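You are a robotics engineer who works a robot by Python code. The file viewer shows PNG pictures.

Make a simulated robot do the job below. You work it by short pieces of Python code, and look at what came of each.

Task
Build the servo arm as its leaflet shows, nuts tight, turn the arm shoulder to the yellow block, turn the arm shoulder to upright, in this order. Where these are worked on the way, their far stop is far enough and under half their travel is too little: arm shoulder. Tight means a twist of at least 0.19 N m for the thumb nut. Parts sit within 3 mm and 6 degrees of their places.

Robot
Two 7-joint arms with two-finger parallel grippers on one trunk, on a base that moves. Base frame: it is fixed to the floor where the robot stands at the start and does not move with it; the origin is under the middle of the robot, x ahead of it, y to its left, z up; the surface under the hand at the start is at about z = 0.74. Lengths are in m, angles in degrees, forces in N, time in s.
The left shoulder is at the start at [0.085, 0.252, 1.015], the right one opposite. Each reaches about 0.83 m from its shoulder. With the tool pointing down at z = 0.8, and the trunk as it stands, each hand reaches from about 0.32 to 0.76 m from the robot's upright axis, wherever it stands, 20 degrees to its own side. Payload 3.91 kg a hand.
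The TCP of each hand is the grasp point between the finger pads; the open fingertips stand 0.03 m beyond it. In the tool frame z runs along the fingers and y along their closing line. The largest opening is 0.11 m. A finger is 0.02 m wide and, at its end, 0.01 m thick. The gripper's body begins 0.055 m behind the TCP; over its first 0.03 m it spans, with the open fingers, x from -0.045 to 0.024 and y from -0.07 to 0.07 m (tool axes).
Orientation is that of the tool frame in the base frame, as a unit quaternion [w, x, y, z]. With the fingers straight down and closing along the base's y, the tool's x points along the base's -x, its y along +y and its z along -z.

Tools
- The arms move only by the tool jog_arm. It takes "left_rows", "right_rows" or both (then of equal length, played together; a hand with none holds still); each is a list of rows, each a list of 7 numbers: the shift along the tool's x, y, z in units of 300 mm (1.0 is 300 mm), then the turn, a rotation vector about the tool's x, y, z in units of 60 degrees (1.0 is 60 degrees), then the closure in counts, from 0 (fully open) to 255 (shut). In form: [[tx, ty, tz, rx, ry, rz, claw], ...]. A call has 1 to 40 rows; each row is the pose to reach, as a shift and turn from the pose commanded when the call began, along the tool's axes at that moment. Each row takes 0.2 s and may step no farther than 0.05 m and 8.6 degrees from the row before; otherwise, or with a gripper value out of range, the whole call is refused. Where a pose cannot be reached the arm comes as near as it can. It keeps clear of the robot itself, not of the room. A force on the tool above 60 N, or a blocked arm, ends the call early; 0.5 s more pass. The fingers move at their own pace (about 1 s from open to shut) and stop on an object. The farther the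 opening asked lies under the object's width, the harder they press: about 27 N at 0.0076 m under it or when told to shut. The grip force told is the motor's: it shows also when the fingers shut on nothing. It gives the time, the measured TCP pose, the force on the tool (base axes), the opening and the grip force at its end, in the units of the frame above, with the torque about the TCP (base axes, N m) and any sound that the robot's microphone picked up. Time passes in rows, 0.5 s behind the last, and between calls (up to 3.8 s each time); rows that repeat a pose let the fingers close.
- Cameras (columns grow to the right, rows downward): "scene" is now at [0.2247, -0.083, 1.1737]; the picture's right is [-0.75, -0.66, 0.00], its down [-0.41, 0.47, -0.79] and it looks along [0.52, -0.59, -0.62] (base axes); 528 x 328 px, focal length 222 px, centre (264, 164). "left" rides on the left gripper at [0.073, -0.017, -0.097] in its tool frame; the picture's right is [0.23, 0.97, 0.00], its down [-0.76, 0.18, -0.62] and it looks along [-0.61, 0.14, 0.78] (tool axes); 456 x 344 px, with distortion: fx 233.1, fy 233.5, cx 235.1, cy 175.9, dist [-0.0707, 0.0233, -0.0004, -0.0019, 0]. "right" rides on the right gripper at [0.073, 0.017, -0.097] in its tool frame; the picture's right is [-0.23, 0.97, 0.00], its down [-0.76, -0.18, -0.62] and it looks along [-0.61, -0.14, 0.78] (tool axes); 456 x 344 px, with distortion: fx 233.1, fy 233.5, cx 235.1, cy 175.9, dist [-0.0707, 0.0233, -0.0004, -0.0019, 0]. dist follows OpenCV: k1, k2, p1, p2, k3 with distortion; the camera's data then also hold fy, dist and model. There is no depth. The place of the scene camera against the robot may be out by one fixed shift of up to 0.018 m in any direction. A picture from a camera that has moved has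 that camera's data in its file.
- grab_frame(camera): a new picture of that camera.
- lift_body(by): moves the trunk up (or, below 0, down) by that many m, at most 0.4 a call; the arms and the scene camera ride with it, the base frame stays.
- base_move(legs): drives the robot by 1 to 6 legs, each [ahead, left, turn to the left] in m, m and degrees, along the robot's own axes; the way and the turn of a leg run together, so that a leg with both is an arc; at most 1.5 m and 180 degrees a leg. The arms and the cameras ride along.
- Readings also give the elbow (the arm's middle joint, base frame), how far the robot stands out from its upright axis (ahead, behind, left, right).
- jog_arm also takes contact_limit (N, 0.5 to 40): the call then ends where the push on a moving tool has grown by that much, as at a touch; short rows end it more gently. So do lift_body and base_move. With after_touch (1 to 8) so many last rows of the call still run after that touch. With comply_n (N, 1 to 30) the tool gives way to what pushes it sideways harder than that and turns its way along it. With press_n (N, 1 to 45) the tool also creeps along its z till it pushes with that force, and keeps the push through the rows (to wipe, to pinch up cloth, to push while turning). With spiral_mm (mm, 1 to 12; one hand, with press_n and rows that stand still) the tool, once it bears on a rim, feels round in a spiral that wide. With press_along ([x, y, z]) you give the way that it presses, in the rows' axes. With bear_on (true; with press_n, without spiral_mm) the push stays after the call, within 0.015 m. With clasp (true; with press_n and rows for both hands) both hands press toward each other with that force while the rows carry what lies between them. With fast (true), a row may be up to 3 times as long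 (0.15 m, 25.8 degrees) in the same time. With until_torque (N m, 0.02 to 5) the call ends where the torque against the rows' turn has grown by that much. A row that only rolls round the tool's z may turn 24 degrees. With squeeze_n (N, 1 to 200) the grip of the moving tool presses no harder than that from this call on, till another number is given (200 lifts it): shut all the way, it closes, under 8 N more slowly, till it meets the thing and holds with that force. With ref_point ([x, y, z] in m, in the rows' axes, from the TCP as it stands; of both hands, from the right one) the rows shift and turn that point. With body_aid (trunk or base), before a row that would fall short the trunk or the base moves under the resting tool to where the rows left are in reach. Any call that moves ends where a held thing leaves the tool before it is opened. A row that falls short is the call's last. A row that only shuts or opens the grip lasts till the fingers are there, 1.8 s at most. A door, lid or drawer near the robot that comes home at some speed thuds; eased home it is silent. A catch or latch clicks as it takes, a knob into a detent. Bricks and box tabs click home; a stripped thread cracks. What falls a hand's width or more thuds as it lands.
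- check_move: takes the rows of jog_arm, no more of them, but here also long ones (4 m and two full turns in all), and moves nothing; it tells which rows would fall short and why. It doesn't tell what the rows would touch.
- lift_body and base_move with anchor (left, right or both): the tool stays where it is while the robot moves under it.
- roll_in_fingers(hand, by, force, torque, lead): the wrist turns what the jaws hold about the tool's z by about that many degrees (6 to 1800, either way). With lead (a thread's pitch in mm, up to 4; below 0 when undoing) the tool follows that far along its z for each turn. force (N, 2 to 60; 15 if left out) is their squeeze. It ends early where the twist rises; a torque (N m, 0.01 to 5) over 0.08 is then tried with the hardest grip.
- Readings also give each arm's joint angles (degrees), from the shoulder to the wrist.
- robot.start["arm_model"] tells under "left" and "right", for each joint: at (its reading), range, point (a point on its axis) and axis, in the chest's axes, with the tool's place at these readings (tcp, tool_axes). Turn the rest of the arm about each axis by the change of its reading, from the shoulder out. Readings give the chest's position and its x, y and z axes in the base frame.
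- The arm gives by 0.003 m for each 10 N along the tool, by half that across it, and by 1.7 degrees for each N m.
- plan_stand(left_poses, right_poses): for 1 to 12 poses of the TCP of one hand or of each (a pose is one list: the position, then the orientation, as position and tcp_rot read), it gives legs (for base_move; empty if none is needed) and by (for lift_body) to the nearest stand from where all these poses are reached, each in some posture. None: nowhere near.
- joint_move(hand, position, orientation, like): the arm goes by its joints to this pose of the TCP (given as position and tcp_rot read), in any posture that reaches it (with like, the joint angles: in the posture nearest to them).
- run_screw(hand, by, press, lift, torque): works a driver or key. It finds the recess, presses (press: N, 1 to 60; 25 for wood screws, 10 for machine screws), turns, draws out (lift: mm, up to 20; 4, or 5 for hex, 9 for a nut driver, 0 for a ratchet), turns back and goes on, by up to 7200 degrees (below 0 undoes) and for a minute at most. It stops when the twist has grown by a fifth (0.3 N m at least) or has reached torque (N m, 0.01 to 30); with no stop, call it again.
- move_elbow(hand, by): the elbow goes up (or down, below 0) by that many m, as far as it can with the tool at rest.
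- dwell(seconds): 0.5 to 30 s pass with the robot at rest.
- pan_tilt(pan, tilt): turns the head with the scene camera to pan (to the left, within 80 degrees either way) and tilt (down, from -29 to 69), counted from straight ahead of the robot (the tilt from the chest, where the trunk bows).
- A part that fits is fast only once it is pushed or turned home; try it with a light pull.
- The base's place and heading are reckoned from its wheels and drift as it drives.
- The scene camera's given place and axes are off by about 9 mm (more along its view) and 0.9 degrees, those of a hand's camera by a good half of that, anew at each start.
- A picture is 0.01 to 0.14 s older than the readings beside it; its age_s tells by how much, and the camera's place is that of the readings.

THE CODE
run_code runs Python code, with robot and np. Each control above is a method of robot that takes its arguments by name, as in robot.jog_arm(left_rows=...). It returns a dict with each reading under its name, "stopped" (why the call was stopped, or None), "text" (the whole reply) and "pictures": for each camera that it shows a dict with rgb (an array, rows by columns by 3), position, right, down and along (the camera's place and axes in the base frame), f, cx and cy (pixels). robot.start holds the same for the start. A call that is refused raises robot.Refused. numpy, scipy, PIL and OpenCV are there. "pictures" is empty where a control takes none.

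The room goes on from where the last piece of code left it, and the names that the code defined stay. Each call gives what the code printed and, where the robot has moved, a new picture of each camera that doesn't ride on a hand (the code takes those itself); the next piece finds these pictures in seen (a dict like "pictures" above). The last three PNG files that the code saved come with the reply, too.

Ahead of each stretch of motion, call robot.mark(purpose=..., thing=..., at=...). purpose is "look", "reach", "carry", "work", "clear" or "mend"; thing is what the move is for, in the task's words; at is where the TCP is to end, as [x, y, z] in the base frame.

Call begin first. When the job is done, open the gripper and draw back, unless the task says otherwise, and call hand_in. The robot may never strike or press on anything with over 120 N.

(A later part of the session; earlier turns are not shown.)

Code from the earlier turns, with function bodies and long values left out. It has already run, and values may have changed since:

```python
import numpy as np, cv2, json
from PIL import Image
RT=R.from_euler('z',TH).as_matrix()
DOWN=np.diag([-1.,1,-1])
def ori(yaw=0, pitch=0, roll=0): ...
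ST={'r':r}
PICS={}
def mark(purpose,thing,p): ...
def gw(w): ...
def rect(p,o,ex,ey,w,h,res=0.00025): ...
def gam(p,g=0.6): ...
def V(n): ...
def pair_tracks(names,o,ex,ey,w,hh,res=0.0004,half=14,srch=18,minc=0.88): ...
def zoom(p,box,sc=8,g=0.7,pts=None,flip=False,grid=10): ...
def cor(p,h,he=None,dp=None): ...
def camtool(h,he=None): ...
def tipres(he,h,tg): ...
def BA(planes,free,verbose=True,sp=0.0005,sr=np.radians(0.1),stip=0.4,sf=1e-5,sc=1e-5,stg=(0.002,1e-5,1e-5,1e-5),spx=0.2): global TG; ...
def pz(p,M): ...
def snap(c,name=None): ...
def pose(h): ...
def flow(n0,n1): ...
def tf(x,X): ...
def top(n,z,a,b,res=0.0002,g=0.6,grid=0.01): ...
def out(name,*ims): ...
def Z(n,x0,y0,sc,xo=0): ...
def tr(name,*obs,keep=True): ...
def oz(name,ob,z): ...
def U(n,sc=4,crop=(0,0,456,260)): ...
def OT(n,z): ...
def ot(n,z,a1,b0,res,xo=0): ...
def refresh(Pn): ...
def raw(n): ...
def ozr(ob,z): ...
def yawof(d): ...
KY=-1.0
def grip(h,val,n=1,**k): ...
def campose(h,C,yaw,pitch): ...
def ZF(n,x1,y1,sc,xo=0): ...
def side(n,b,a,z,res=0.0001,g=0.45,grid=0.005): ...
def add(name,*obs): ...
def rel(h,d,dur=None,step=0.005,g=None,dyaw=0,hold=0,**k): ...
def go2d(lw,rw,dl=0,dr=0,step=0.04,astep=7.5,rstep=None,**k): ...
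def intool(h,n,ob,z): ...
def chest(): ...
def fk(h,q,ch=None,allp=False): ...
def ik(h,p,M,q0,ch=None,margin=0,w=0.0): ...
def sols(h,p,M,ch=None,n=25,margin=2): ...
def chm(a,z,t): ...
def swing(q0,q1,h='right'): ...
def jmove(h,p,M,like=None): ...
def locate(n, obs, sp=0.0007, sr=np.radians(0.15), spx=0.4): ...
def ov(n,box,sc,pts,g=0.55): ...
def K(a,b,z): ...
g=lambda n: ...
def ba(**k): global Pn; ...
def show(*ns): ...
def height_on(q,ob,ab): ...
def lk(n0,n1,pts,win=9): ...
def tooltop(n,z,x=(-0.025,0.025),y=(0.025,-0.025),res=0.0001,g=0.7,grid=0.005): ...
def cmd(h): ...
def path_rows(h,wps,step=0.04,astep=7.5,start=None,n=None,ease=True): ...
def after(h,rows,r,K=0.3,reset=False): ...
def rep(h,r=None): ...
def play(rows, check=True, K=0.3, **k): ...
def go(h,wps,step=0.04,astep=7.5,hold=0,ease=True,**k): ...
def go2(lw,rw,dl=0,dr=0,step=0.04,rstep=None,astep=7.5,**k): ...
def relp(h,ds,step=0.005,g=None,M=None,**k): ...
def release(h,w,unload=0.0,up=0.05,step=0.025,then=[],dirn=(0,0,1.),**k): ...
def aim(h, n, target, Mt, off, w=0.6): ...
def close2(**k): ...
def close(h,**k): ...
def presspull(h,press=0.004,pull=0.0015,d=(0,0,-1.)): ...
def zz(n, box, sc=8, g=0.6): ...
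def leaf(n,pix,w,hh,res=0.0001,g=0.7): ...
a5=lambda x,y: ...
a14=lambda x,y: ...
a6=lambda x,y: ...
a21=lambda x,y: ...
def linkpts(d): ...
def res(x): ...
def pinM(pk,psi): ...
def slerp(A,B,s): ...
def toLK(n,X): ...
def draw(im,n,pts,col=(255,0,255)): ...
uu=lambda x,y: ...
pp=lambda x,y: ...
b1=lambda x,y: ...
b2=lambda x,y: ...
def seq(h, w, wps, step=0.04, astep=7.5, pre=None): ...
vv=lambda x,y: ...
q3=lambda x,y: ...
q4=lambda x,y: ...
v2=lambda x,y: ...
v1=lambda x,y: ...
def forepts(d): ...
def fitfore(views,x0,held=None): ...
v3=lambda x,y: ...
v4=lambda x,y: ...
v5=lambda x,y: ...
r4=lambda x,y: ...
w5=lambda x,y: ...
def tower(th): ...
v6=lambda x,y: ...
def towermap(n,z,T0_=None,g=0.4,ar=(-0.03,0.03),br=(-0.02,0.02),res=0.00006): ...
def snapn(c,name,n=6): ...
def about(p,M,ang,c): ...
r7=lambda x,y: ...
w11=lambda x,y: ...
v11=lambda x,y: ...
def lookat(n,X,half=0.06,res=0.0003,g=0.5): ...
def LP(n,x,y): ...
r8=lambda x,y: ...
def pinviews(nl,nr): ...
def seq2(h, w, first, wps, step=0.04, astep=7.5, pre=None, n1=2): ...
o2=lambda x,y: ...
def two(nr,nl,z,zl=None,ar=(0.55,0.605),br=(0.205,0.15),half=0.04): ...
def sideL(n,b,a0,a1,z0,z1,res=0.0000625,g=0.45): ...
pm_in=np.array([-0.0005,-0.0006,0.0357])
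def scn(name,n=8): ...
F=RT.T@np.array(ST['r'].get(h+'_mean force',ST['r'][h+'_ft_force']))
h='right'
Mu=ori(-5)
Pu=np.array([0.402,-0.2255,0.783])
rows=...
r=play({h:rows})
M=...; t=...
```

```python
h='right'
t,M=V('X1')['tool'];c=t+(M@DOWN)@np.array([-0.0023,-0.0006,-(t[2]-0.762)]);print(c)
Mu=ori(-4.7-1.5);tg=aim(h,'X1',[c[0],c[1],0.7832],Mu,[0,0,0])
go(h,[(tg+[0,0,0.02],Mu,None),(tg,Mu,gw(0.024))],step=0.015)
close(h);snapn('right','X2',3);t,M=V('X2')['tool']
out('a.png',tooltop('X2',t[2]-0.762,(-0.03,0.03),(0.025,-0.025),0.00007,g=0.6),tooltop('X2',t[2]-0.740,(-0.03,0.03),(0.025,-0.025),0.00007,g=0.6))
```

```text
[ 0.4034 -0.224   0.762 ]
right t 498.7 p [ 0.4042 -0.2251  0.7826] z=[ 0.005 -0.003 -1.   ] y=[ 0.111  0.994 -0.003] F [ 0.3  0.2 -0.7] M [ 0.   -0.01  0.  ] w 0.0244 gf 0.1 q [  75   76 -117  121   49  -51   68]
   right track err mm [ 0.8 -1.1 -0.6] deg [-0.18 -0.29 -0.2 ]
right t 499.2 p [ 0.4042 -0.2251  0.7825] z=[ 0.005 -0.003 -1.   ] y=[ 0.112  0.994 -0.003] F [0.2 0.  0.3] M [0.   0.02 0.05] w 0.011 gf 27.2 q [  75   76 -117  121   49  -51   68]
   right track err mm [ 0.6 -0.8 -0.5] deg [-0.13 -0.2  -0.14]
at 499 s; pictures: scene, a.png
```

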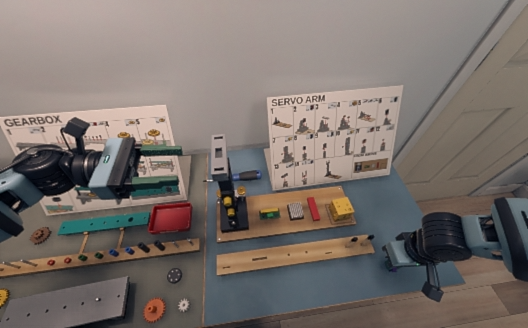

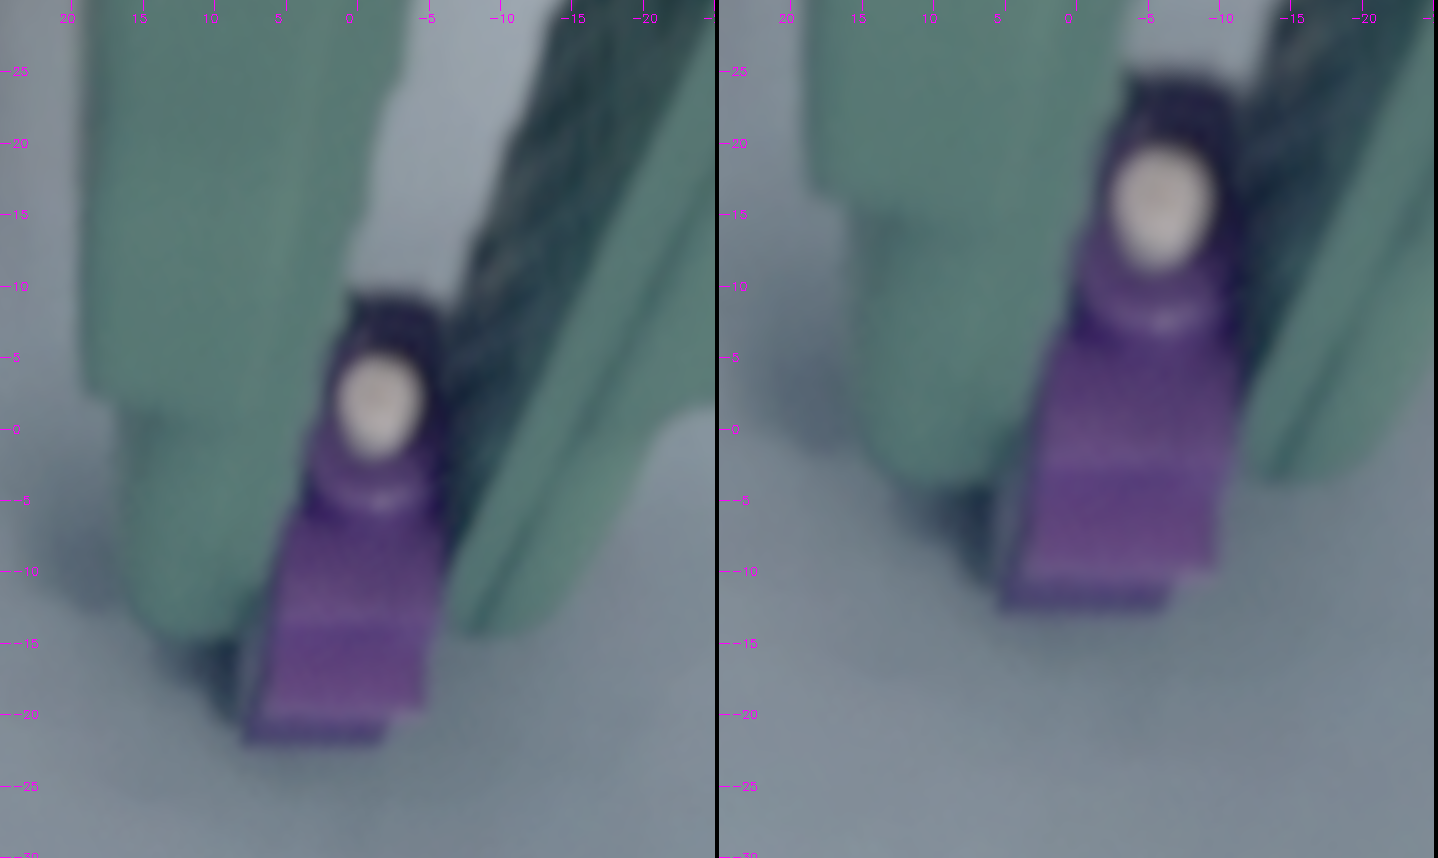

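```python
h='right'
pu_in=np.array([0.0015,-0.00055,0.0425])
pr,_=cmd(h);Mb=ori(KY);Ph=np.array([0.5753,0.1768,1.0985])-Mb@pu_in
mark('carry','purple servo',Ph-[0,0,0.023])
rows=seq2(h,None,[0,0,0.035],[(pr+[0.012,0.01,0.15],ori(-5),None),([0.50,-0.03,1.10],ori(-3),None),(Ph+[-0.01,-0.06,0.012],Mb,None),(Ph+[0,-0.006,0.005],Mb,None),(Ph,Mb,None)],0.045)
r=play({h:rows})
def three(nr,nl,off,b=0.1765,ar=(0.525,0.605),al=(0.54,0.61)):
    snapn('right',nr,3);snapn('left',nl,3)
    out('a.png',top(nr,1.0845,ar,(0.20,0.155),0.0000833,g=0.7,grid=0.005),sideL(nl,b,al[0],al[1],1.065,1.12,0.0000833,g=0.6))
    t,M=V(nr)['tool'];print((t+M@off)*1e3,V(nr)['position'],np.degrees(np.arctan2(-M[0,1],M[1,1])))
if r: three('X3','W11',pu_in,0.1825)
```

```text
right t 503.3 p [0.5761 0.1763 1.1389] z=[ 0.002  0.    -1.   ] y=[0.016 1.    0.   ] F [ 0.4  0.1 -0.4] M [-0.04 -0.02  0.01] w 0.011 gf 26.8 q [113  10 -88  93 101 -94  85]
   right track err mm [-0.7 -1.  -2.1] deg [ 0.02 -0.12  0.08]
[ 574.6564  175.7872 1096.4462] [0.5057 0.1989 1.2324] -0.9157290111291714
at 503 s; pictures: scene, a.png
```

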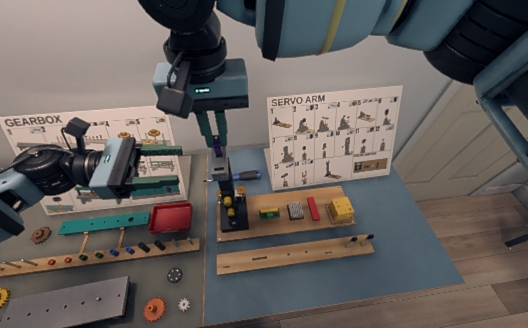

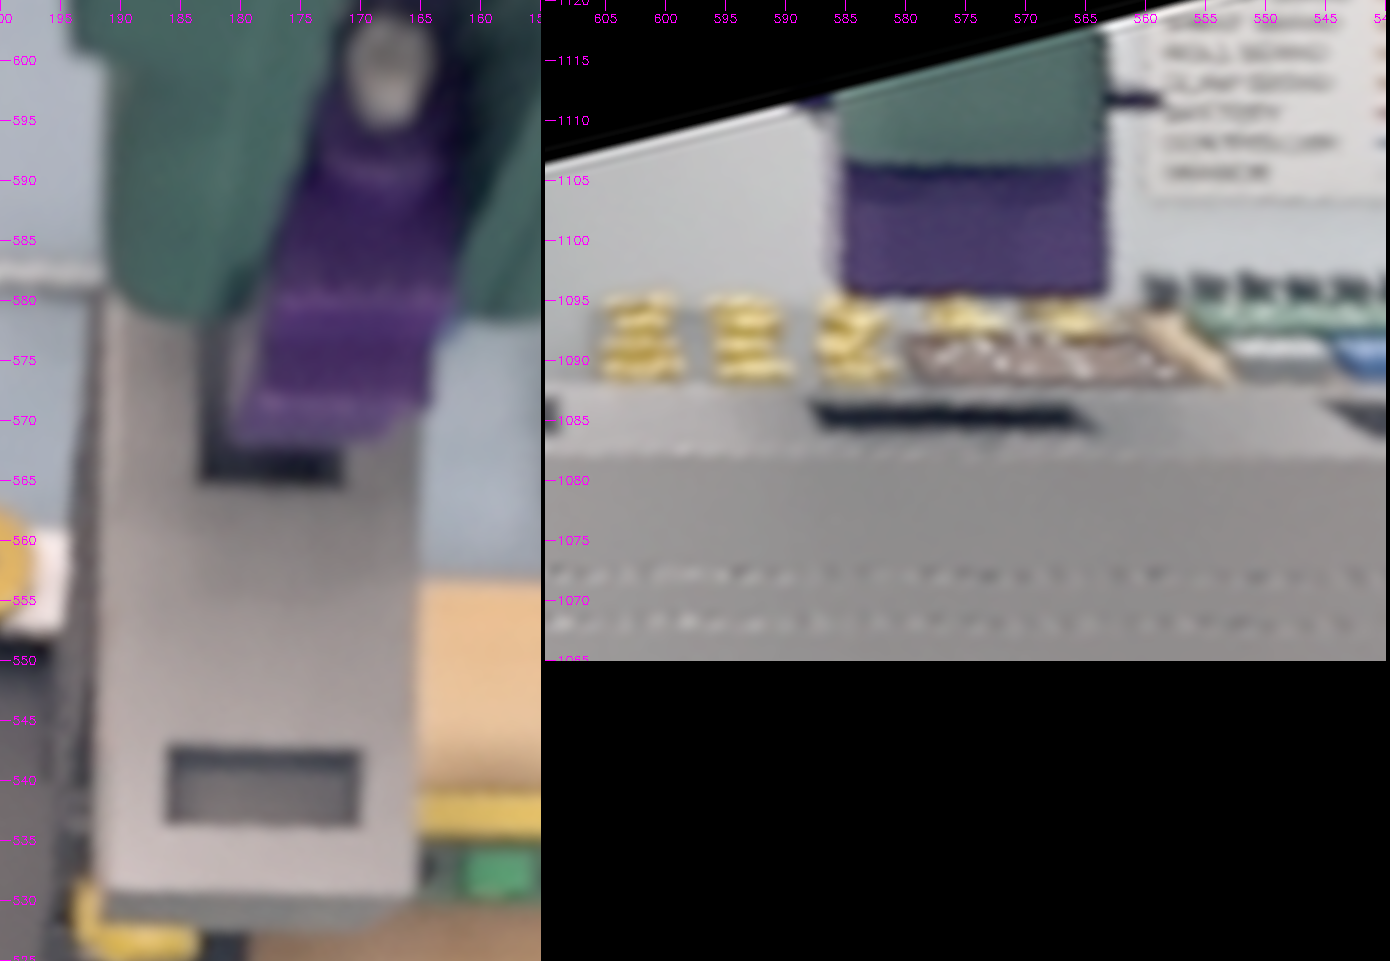

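```python
h='right'
tg=aim(h,'X3',[0.5760,0.1773,1.0880],ori(KY),pu_in,w=1.0)
go(h,[(tg,ori(KY),None)],step=0.005,contact_limit=4)
three('X4','W12',pu_in,0.1835)
```

```text
right t 504.1 p [0.5786 0.1778 1.1309] z=[ 0.001  0.002 -1.   ] y=[0.015 1.    0.002] F [-0.4 -0.1  0.5] M [0.   0.   0.01] w 0.011 gf 27.1 q [112  10 -88  93 100 -93  85]
   right track err mm [ 1.1 -0.   0.4] deg [ 0.09 -0.04  0.11]
[ 577.1048  177.3237 1088.4201] [0.5084 0.2002 1.2245] -0.8875370690121808
at 504 s; pictures: scene, a.png
```

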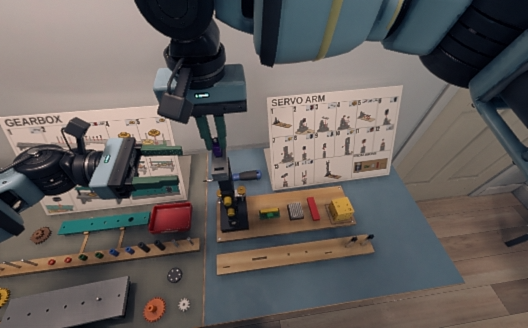

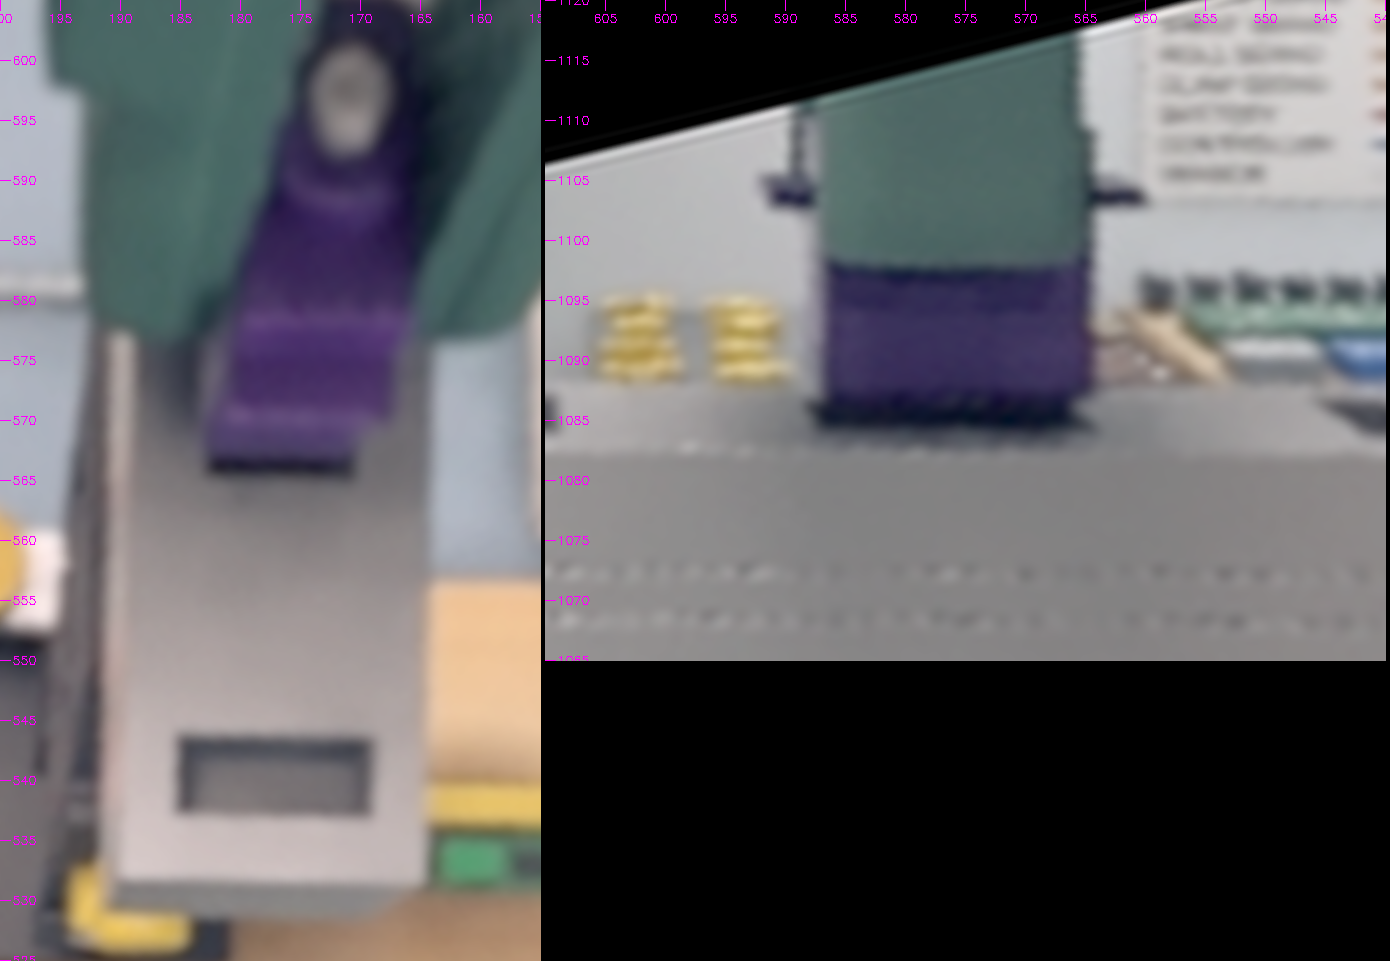

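```python
h='right'
r=relp(h,[(-0.0001,-0.0007,-0.001),(-0.0001,-0.0007,-0.017)],step=0.003,contact_limit=7)
three('X5','W13',pu_in,0.1835)
```

```text
right t 506.2 p [0.5769 0.1774 1.1184] z=[ 0.     0.001 -1.   ] y=[0.014 1.    0.001] F [0.6 0.6 0.2] M [ 0.02 -0.04  0.  ] w 0.011 gf 27.0 q [111  10 -89  94  98 -92  85]
    ['heard: snap', "stopped in row 6 (right hand): the force on the tool changed by as much as was asked; the commanded pose now lies on the row's line, as far along as the tool got"]
[ 575.4478  176.9223 1075.9066] [0.5067 0.1998 1.212 ] -0.7861259252334379
at 506 s; pictures: scene, a.png
```

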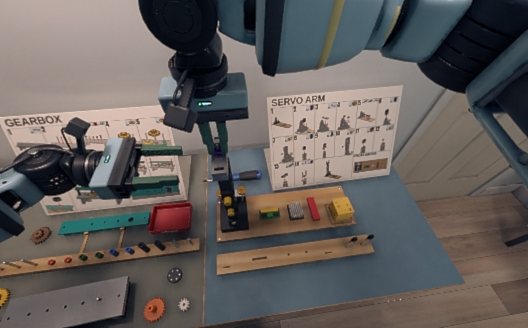

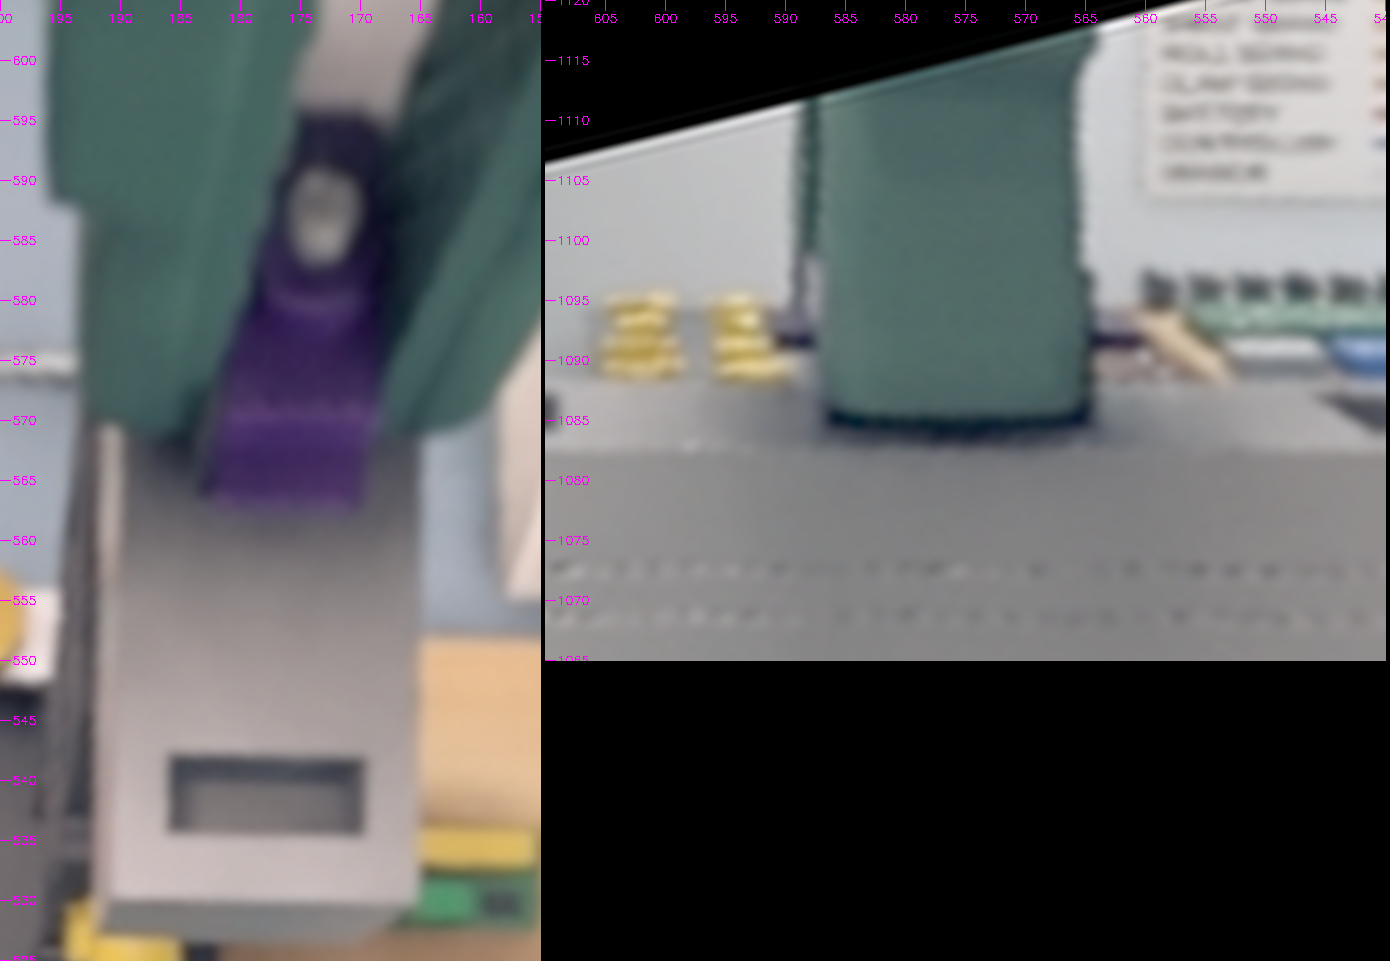

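```python
h='right'
mark('work','purple servo',pose(h)[0])
presspull(h,0.004,0.0022)
X=[0.471,-0.145,0.785]
ims=[lookat(n,X,0.055,0.00018,0.6) for n in ['Q1','Q2','P1','D2','G1','O1']]
Image.fromarray(np.vstack([np.hstack(ims[:3]),np.hstack(ims[3:])])).save('a.png')
out('b.png',leaf('A3',(150,220),0.03,0.025,0.00004,0.6),leaf('A3',(122,275),0.025,0.035,0.00005,0.6),leaf('A3',(243,250),0.025,0.03,0.00005,0.6))
```

```text
right t 507.0 p [0.5766 0.1776 1.1184] z=[ 0.001  0.002 -1.   ] y=[0.014 1.    0.002] F [-0.2 -0.8  9.4] M [-0.07  0.01 -0.01] w 0.011 gf 26.7 q [111  10 -89  94  98 -92  85]
   right track err mm [-0.3  0.2  4. ] deg [ 0.06 -0.06 -0.  ]
right t 508.1 p [0.5765 0.1783 1.1188] z=[ 0.001 -0.    -1.   ] y=[ 0.014  1.    -0.   ] F [ 0.2 -1.2 -4.4] M [-0.02  0.   -0.01] w 0.011 gf 26.9 q [111  10 -88  94  98 -92  85]
   right track err mm [-0.4  0.9 -1.8] deg [-0.08 -0.04 -0.03]
at 508 s; pictures: scene, a.png, b.png
```

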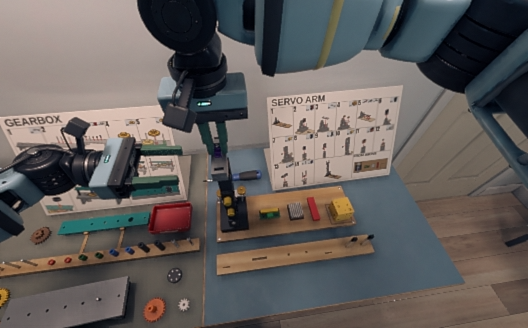

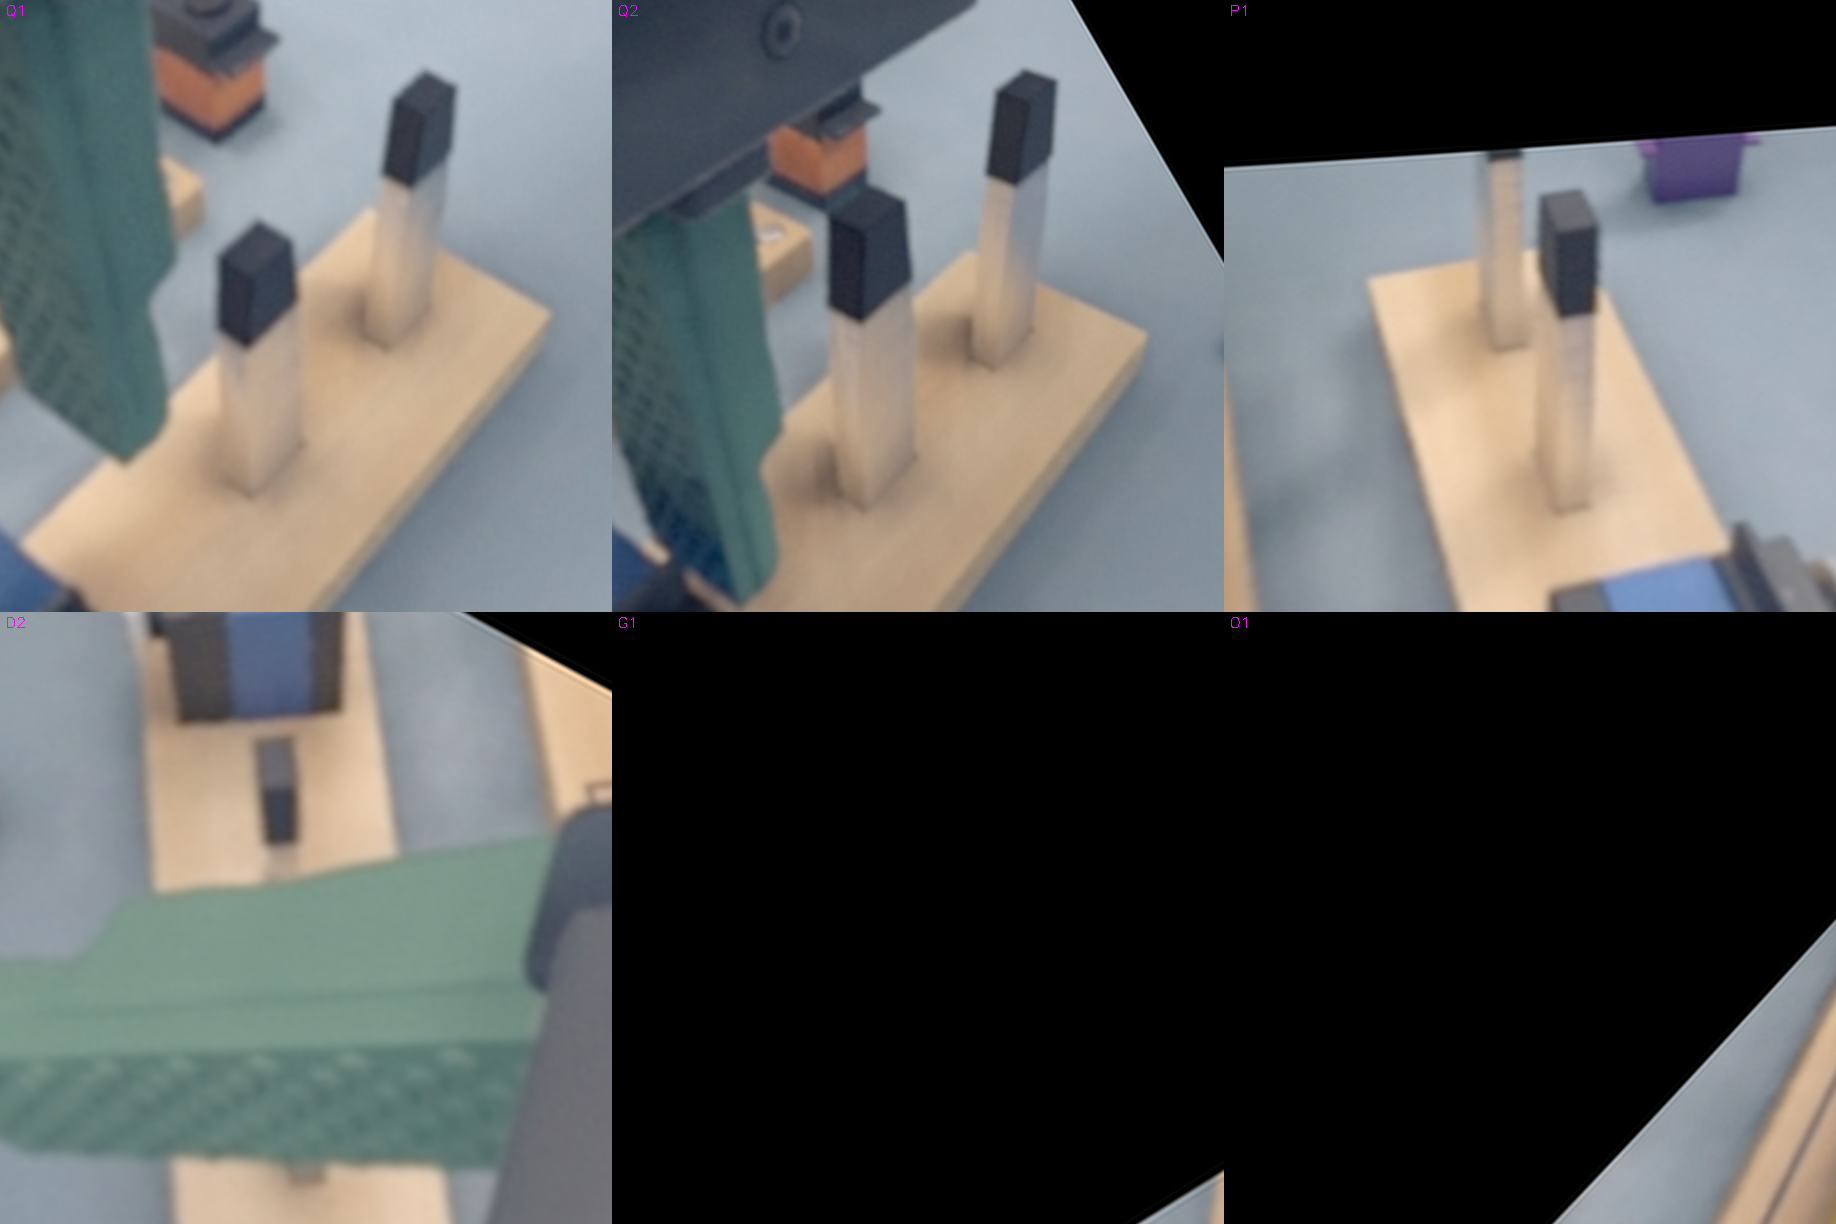

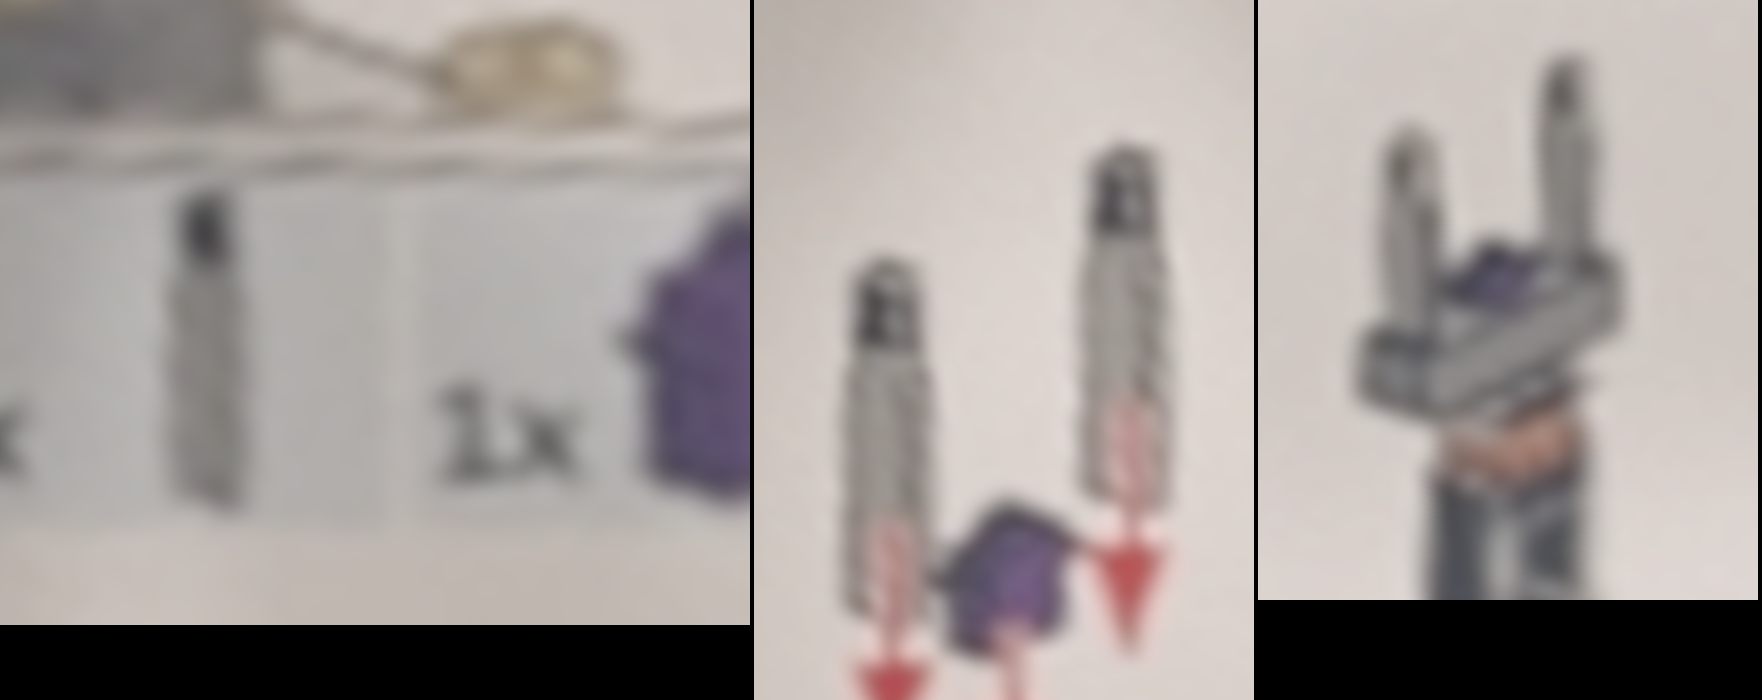

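```python
q2=lambda x,y:LP('Q2',x-612,y);qq=raw('Q2')
f1=[ozr(q2(*xy),0.7505) for xy in [(866,510),(916,457),(838,495)]];f2=[ozr(q2(*xy),0.7505) for xy in [(994,370),(1034,330),(970,357)]];print(np.array(f1)*1e3,np.array(f2)*1e3)
a1=(f1[0][0]+f1[1][0])/2
im=rect(gam(qq,0.6),np.array([a1,-0.10,0.83]),np.array([0,-1.,0]),np.array([0,0,-1.]),0.10,0.09,0.0001).copy()
for zz_ in np.arange(0.745,0.83,0.005): y=int(round((0.83-zz_)/0.0001));cv2.line(im,(0,y),(10,y),(255,0,255),1);cv2.putText(im,'%d'%round(zz_*1e3),(12,y+4),0,0.4,(255,0,255),1)
for bb in np.arange(-0.195,-0.10,0.005): x=int(round((-0.10-bb)/0.0001));cv2.line(im,(x,0),(x,10),(255,0,255),1);cv2.putText(im,'%d'%round(-bb*1e3),(x-12,22),0,0.4,(255,0,255),1)
out('a.png',im)
```

```text
[[ 467.5042 -123.0841  750.5   ]
 [ 466.9808 -138.7726  750.5   ]
 [ 473.9963 -122.6704  750.5   ]] [[ 466.7185 -168.0399  750.5   ]
 [ 465.8028 -184.0454  750.5   ]
 [ 473.1658 -168.3226  750.5   ]]
at 508 s; pictures: a.png
```

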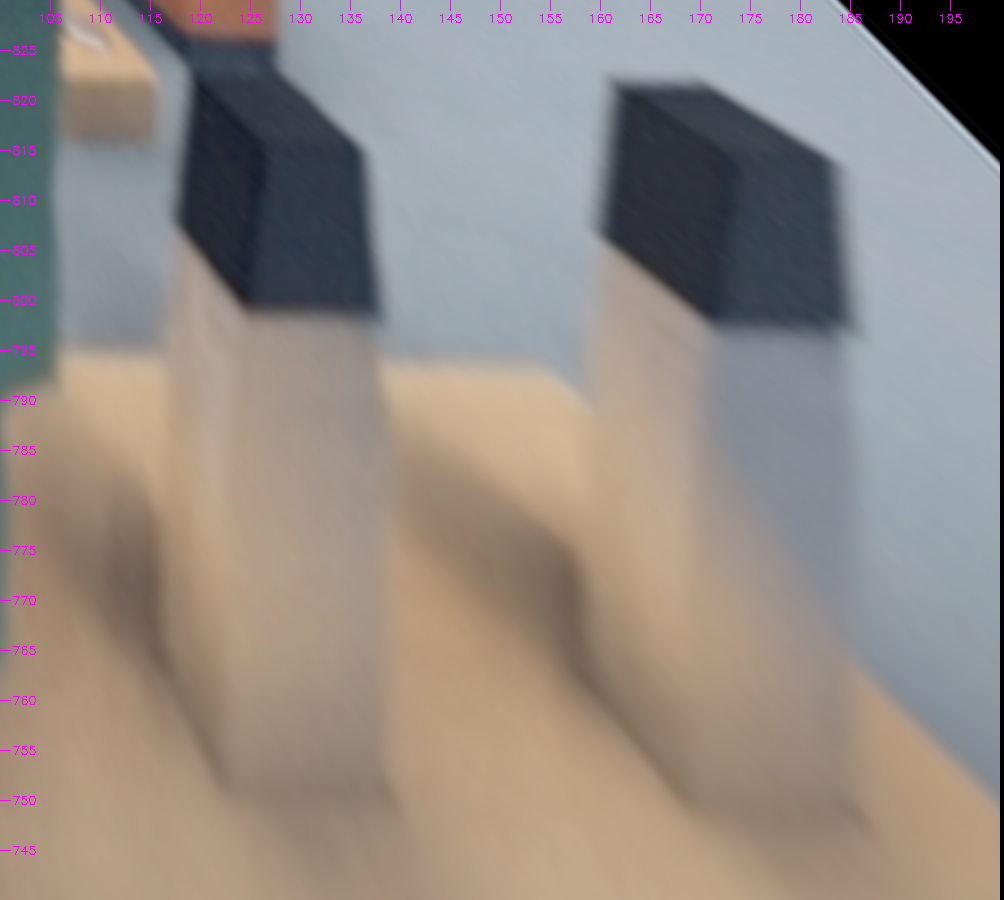

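```python
import inspect
print(pose('right')); print(pose('left'))
```

```text
(array([0.5765, 0.1783, 1.1188]), array([[-0.9999,  0.0143,  0.0011],
       [ 0.0143,  0.9999, -0.0004],
       [-0.0011, -0.0003, -1.    ]]))
(array([0.5921, 0.2866, 1.0487]), array([[ 0.0043, -0.9998, -0.021 ],
       [-0.0903,  0.0206, -0.9957],
       [ 0.9959,  0.0062, -0.0902]]))
at 508 s; pictures: none, as the robot has not moved
```

```python
M0=ori(KY)
hov=np.array([0.4703,-0.131,0.858])
wps=[(np.array([0.545,0.10,1.155]),M0),(np.array([0.49,-0.06,1.04]),M0),(np.array([0.4703,-0.131,0.92]),M0,gw(0.03)),(hov,M0,gw(0.03))]
rows=seq2('right',0.026,[0,0,0.035],wps,0.046,pre=[0,0,-0.0018])
print(len(rows),robot.check_move(right_rows=rows)['text'])
mark('reach','grey finger',hov)
r=play({'right':rows})
snapn('right','f1',3);snapn('left','f1l',3)
out('a.png',raw('f1') if False else top('f1',0.815,(0.44,0.50),(-0.10,-0.20),0.000125,g=0.7,grid=0.005))
out('b.png',sideL('f1l',0.1765,0.53,0.62,1.06,1.12,0.0000833,g=0.6))
```

```text
18 every row is in reach
right t 512.3 p [ 0.4688 -0.1308  0.859 ] z=[-0.005 -0.005 -1.   ] y=[ 0.021  1.    -0.005] F [-0.4  0.2  0. ] M [-0.04  0.02 -0.01] w 0.0303 gf 0.0 q [  82   64 -107  126   61  -69   70]
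   right track err mm [-1.5  0.2  1. ] deg [-0.29  0.31 -0.2 ]
at 512 s; pictures: scene, a.png, b.png
```

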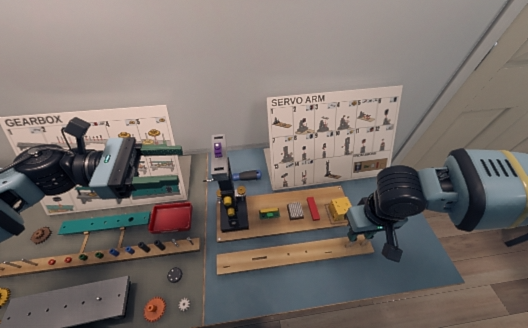

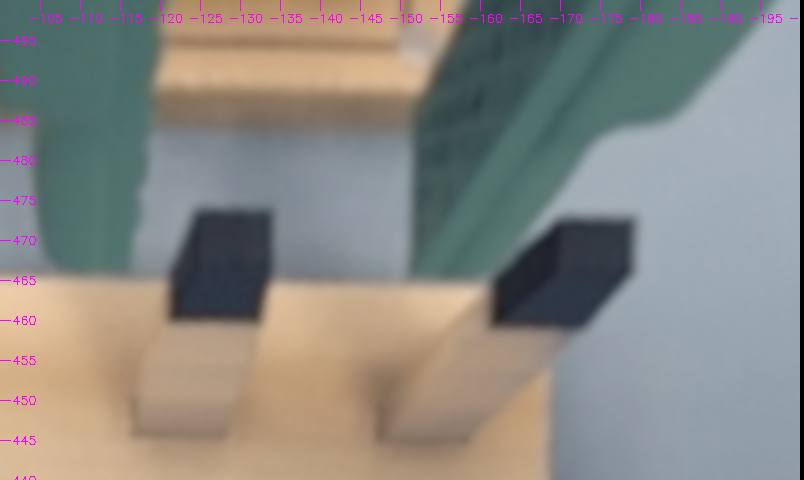

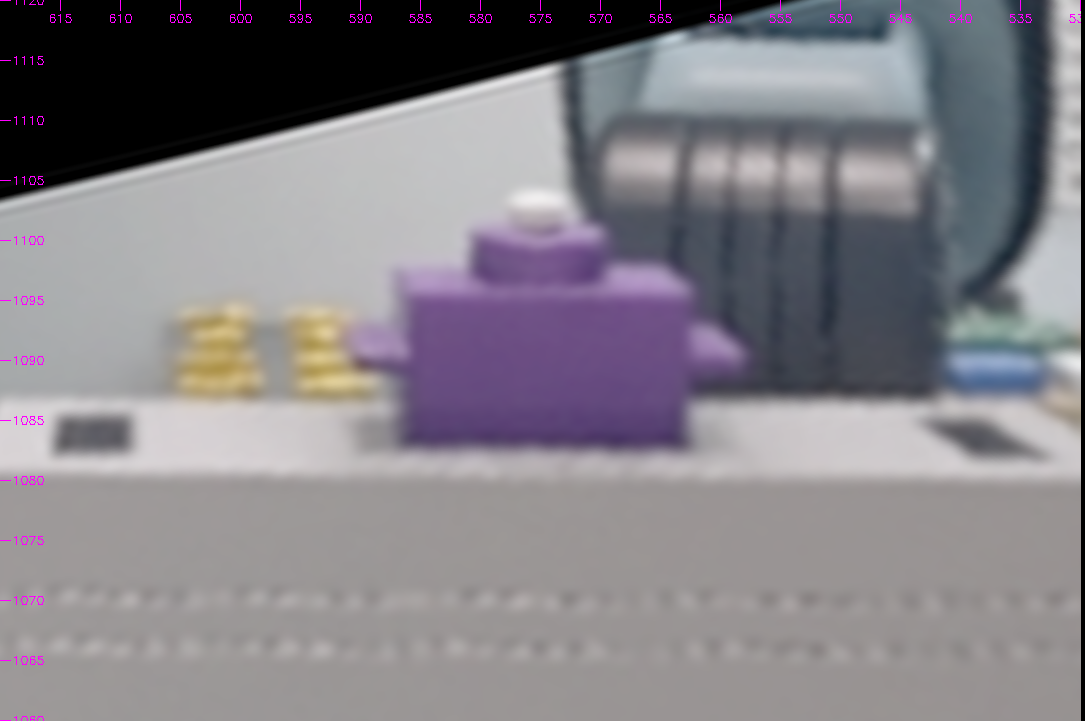

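```python
out('a.png',top('f1',0.7505,(0.455,0.495),(-0.11,-0.195),0.0000833,g=0.7,grid=0.005))
print(V('f1')['position'],V('f1')['tool'][0])
# front face view
im=rect(gam(V('f1'),0.7),np.array([0.4672,-0.11,0.825]),np.array([0,-1.,0]),np.array([0,0,-1.]),0.085,0.085,0.000125).copy()
for zz_ in np.arange(0.745,0.825,0.005):
    y=int(round((0.825-zz_)/0.000125));cv2.line(im,(0,y),(10,y),(255,0,255),1);cv2.putText(im,'%d'%round(zz_*1e3),(12,y+4),0,0.4,(255,0,255),1)
for bb in np.arange(-0.19,-0.11,0.005):
    x=int(round((-0.11-bb)/0.000125));cv2.line(im,(x,0),(x,10),(255,0,255),1)
    if round(bb*1e3)%10==0: cv2.putText(im,'%d'%round(bb*1e3),(x-15,22),0,0.4,(255,0,255),1)
out('b.png',im)
```

```text
[ 0.3993 -0.1074  0.9528] [ 0.4688 -0.1308  0.859 ]
at 512 s; pictures: a.png, b.png
```

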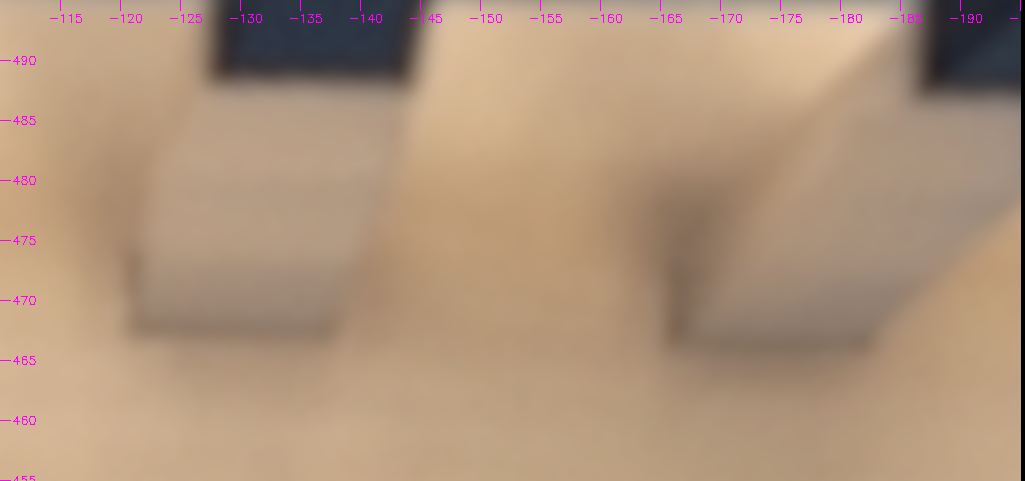

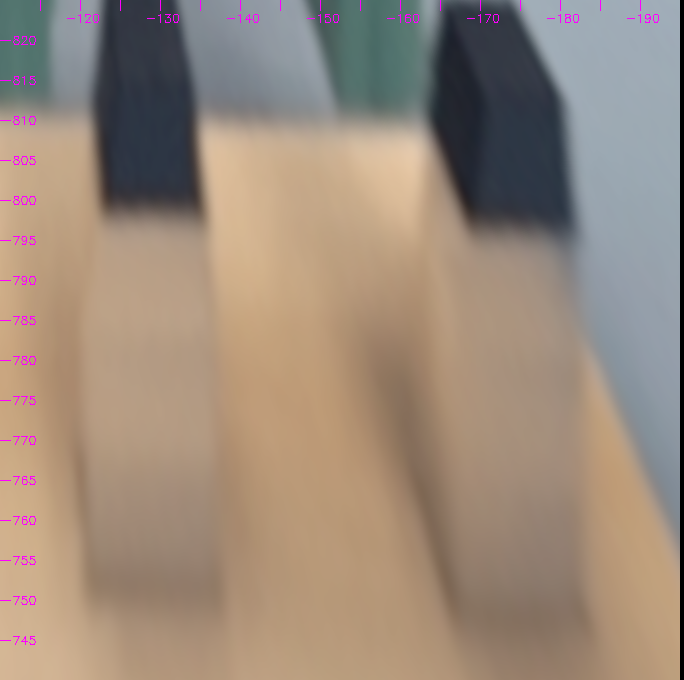

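```python
M0=ori(-1.3)
tg=np.array([0.4703,-0.1289,0.795])
p=aim('right','f1',tg,M0,[0,0,0],w=0.8)
mark('reach','grey finger',tg)
r=go('right',[(p+[0,0,0.035],M0),(p,M0)],step=0.02)
snapn('right','f2',3)
out('a.png',tooltop('f2',-0.020,x=(-0.02,0.02),y=(0.025,-0.025),res=0.0001),tooltop('f2',0.0445,x=(-0.02,0.02),y=(0.025,-0.025),res=0.0001))
```

```text
right t 513.7 p [ 0.4707 -0.1306  0.7959] z=[ 0.006  0.001 -1.   ] y=[0.022 1.    0.002] F [-0.3  0.3  0.1] M [ 0.    0.02 -0.02] w 0.0303 gf 0.1 q [  75   59 -108  118   55  -62   71]
   right track err mm [ 0.4 -1.7  0.9] deg [ 0.08 -0.34  0.06]
at 514 s; pictures: scene, a.png
```

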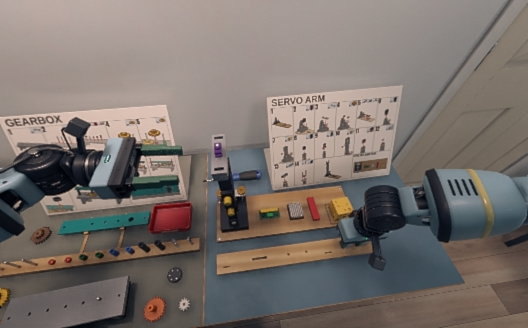

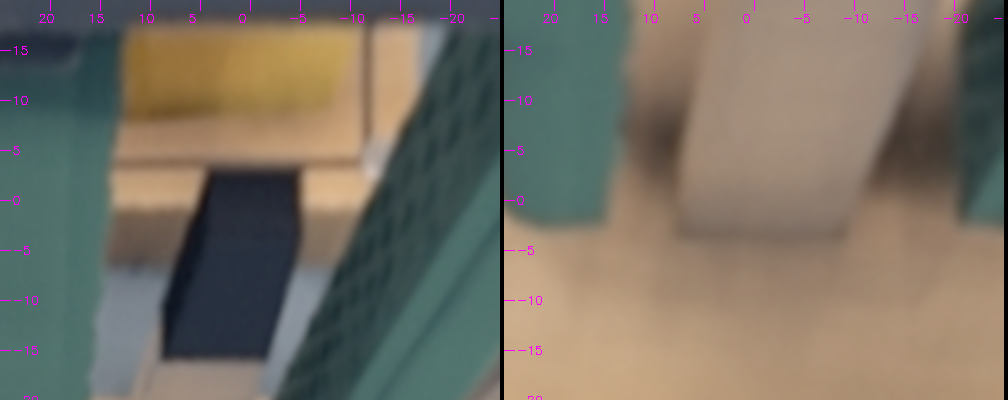

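```python
r=close('right')
mark('carry','grey finger',np.array([0.6127,0.1764,1.155]))
p,M=cmd('right')
r=go('right',[(p+[0,0,0.014],None),(p+[0,0,0.085],None)],step=0.02)
snapn('right','f3',4)
out('a.png',tooltop('f3',-0.019,x=(-0.02,0.02),y=(0.02,-0.02),res=0.0000833),tooltop('f3',0.0555,x=(-0.02,0.02),y=(0.02,-0.02),res=0.0000833))
```

```text
right t 514.2 p [ 0.4693 -0.1293  0.7954] z=[ 0.004  0.002 -1.   ] y=[0.022 1.    0.002] F [ 0.  -0.4  0.5] M [ 0.    0.03 -0.01] w 0.015 gf 27.3 q [  75   59 -108  118   55  -62   71]
   right track err mm [-1.1  0.2  0.1] deg [ 0.11 -0.15 -0.  ]
right t 515.9 p [ 0.4692 -0.13    0.8795] z=[ 0.005 -0.    -1.   ] y=[ 0.022  1.    -0.   ] F [-0.4  0.3  0.8] M [ 0.04  0.   -0.01] w 0.015 gf 27.3 q [  84   65 -105  129   63  -71   70]
   right track err mm [-1.2 -0.6 -0.8] deg [-0.04 -0.2   0.04]
at 516 s; pictures: scene, a.png
```

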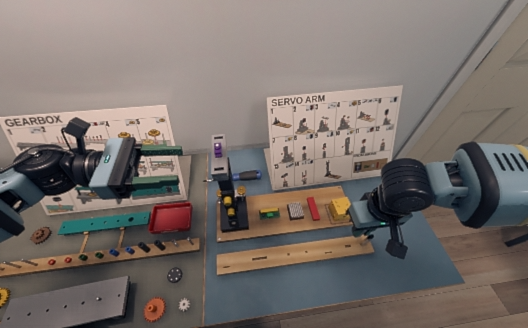

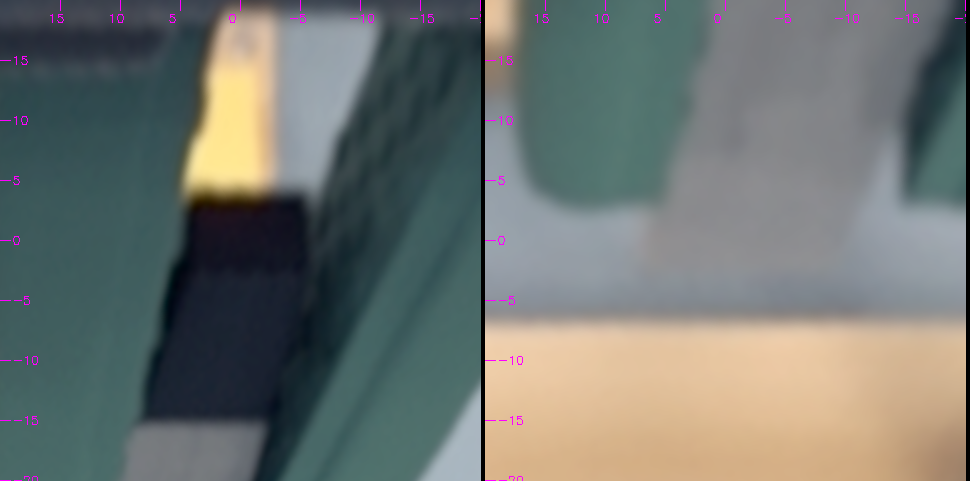

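```python
M0=ori(KY);offF=np.array([-0.0006,0,0.055])
tg=np.array([0.6127,0.1764,1.0845+0.014])-M0@offF
wps=[(np.array([0.50,-0.07,1.03]),M0),(np.array([0.575,0.07,1.165]),M0),(np.array([0.608,0.16,1.172]),M0),(tg,M0)]
r=go('right',wps,step=0.046)
three('f4','f4l',offF,ar=(0.575,0.64),al=(0.575,0.635))
```

```text
right t 518.9 p [0.6144 0.1751 1.1568] z=[-0.002  0.003 -1.   ] y=[0.021 1.    0.003] F [ 0.3  0.8 -0.9] M [-0.03  0.01  0.01] w 0.015 gf 26.6 q [113   8 -86  83 100 -96  78]
   right track err mm [ 2.3 -1.3  3.3] deg [ 0.2   0.12 -0.2 ]
[ 614.8864  175.2824 1101.7858] [0.5446 0.1977 1.2506] -1.2006435015715347
at 519 s; pictures: scene, a.png
```

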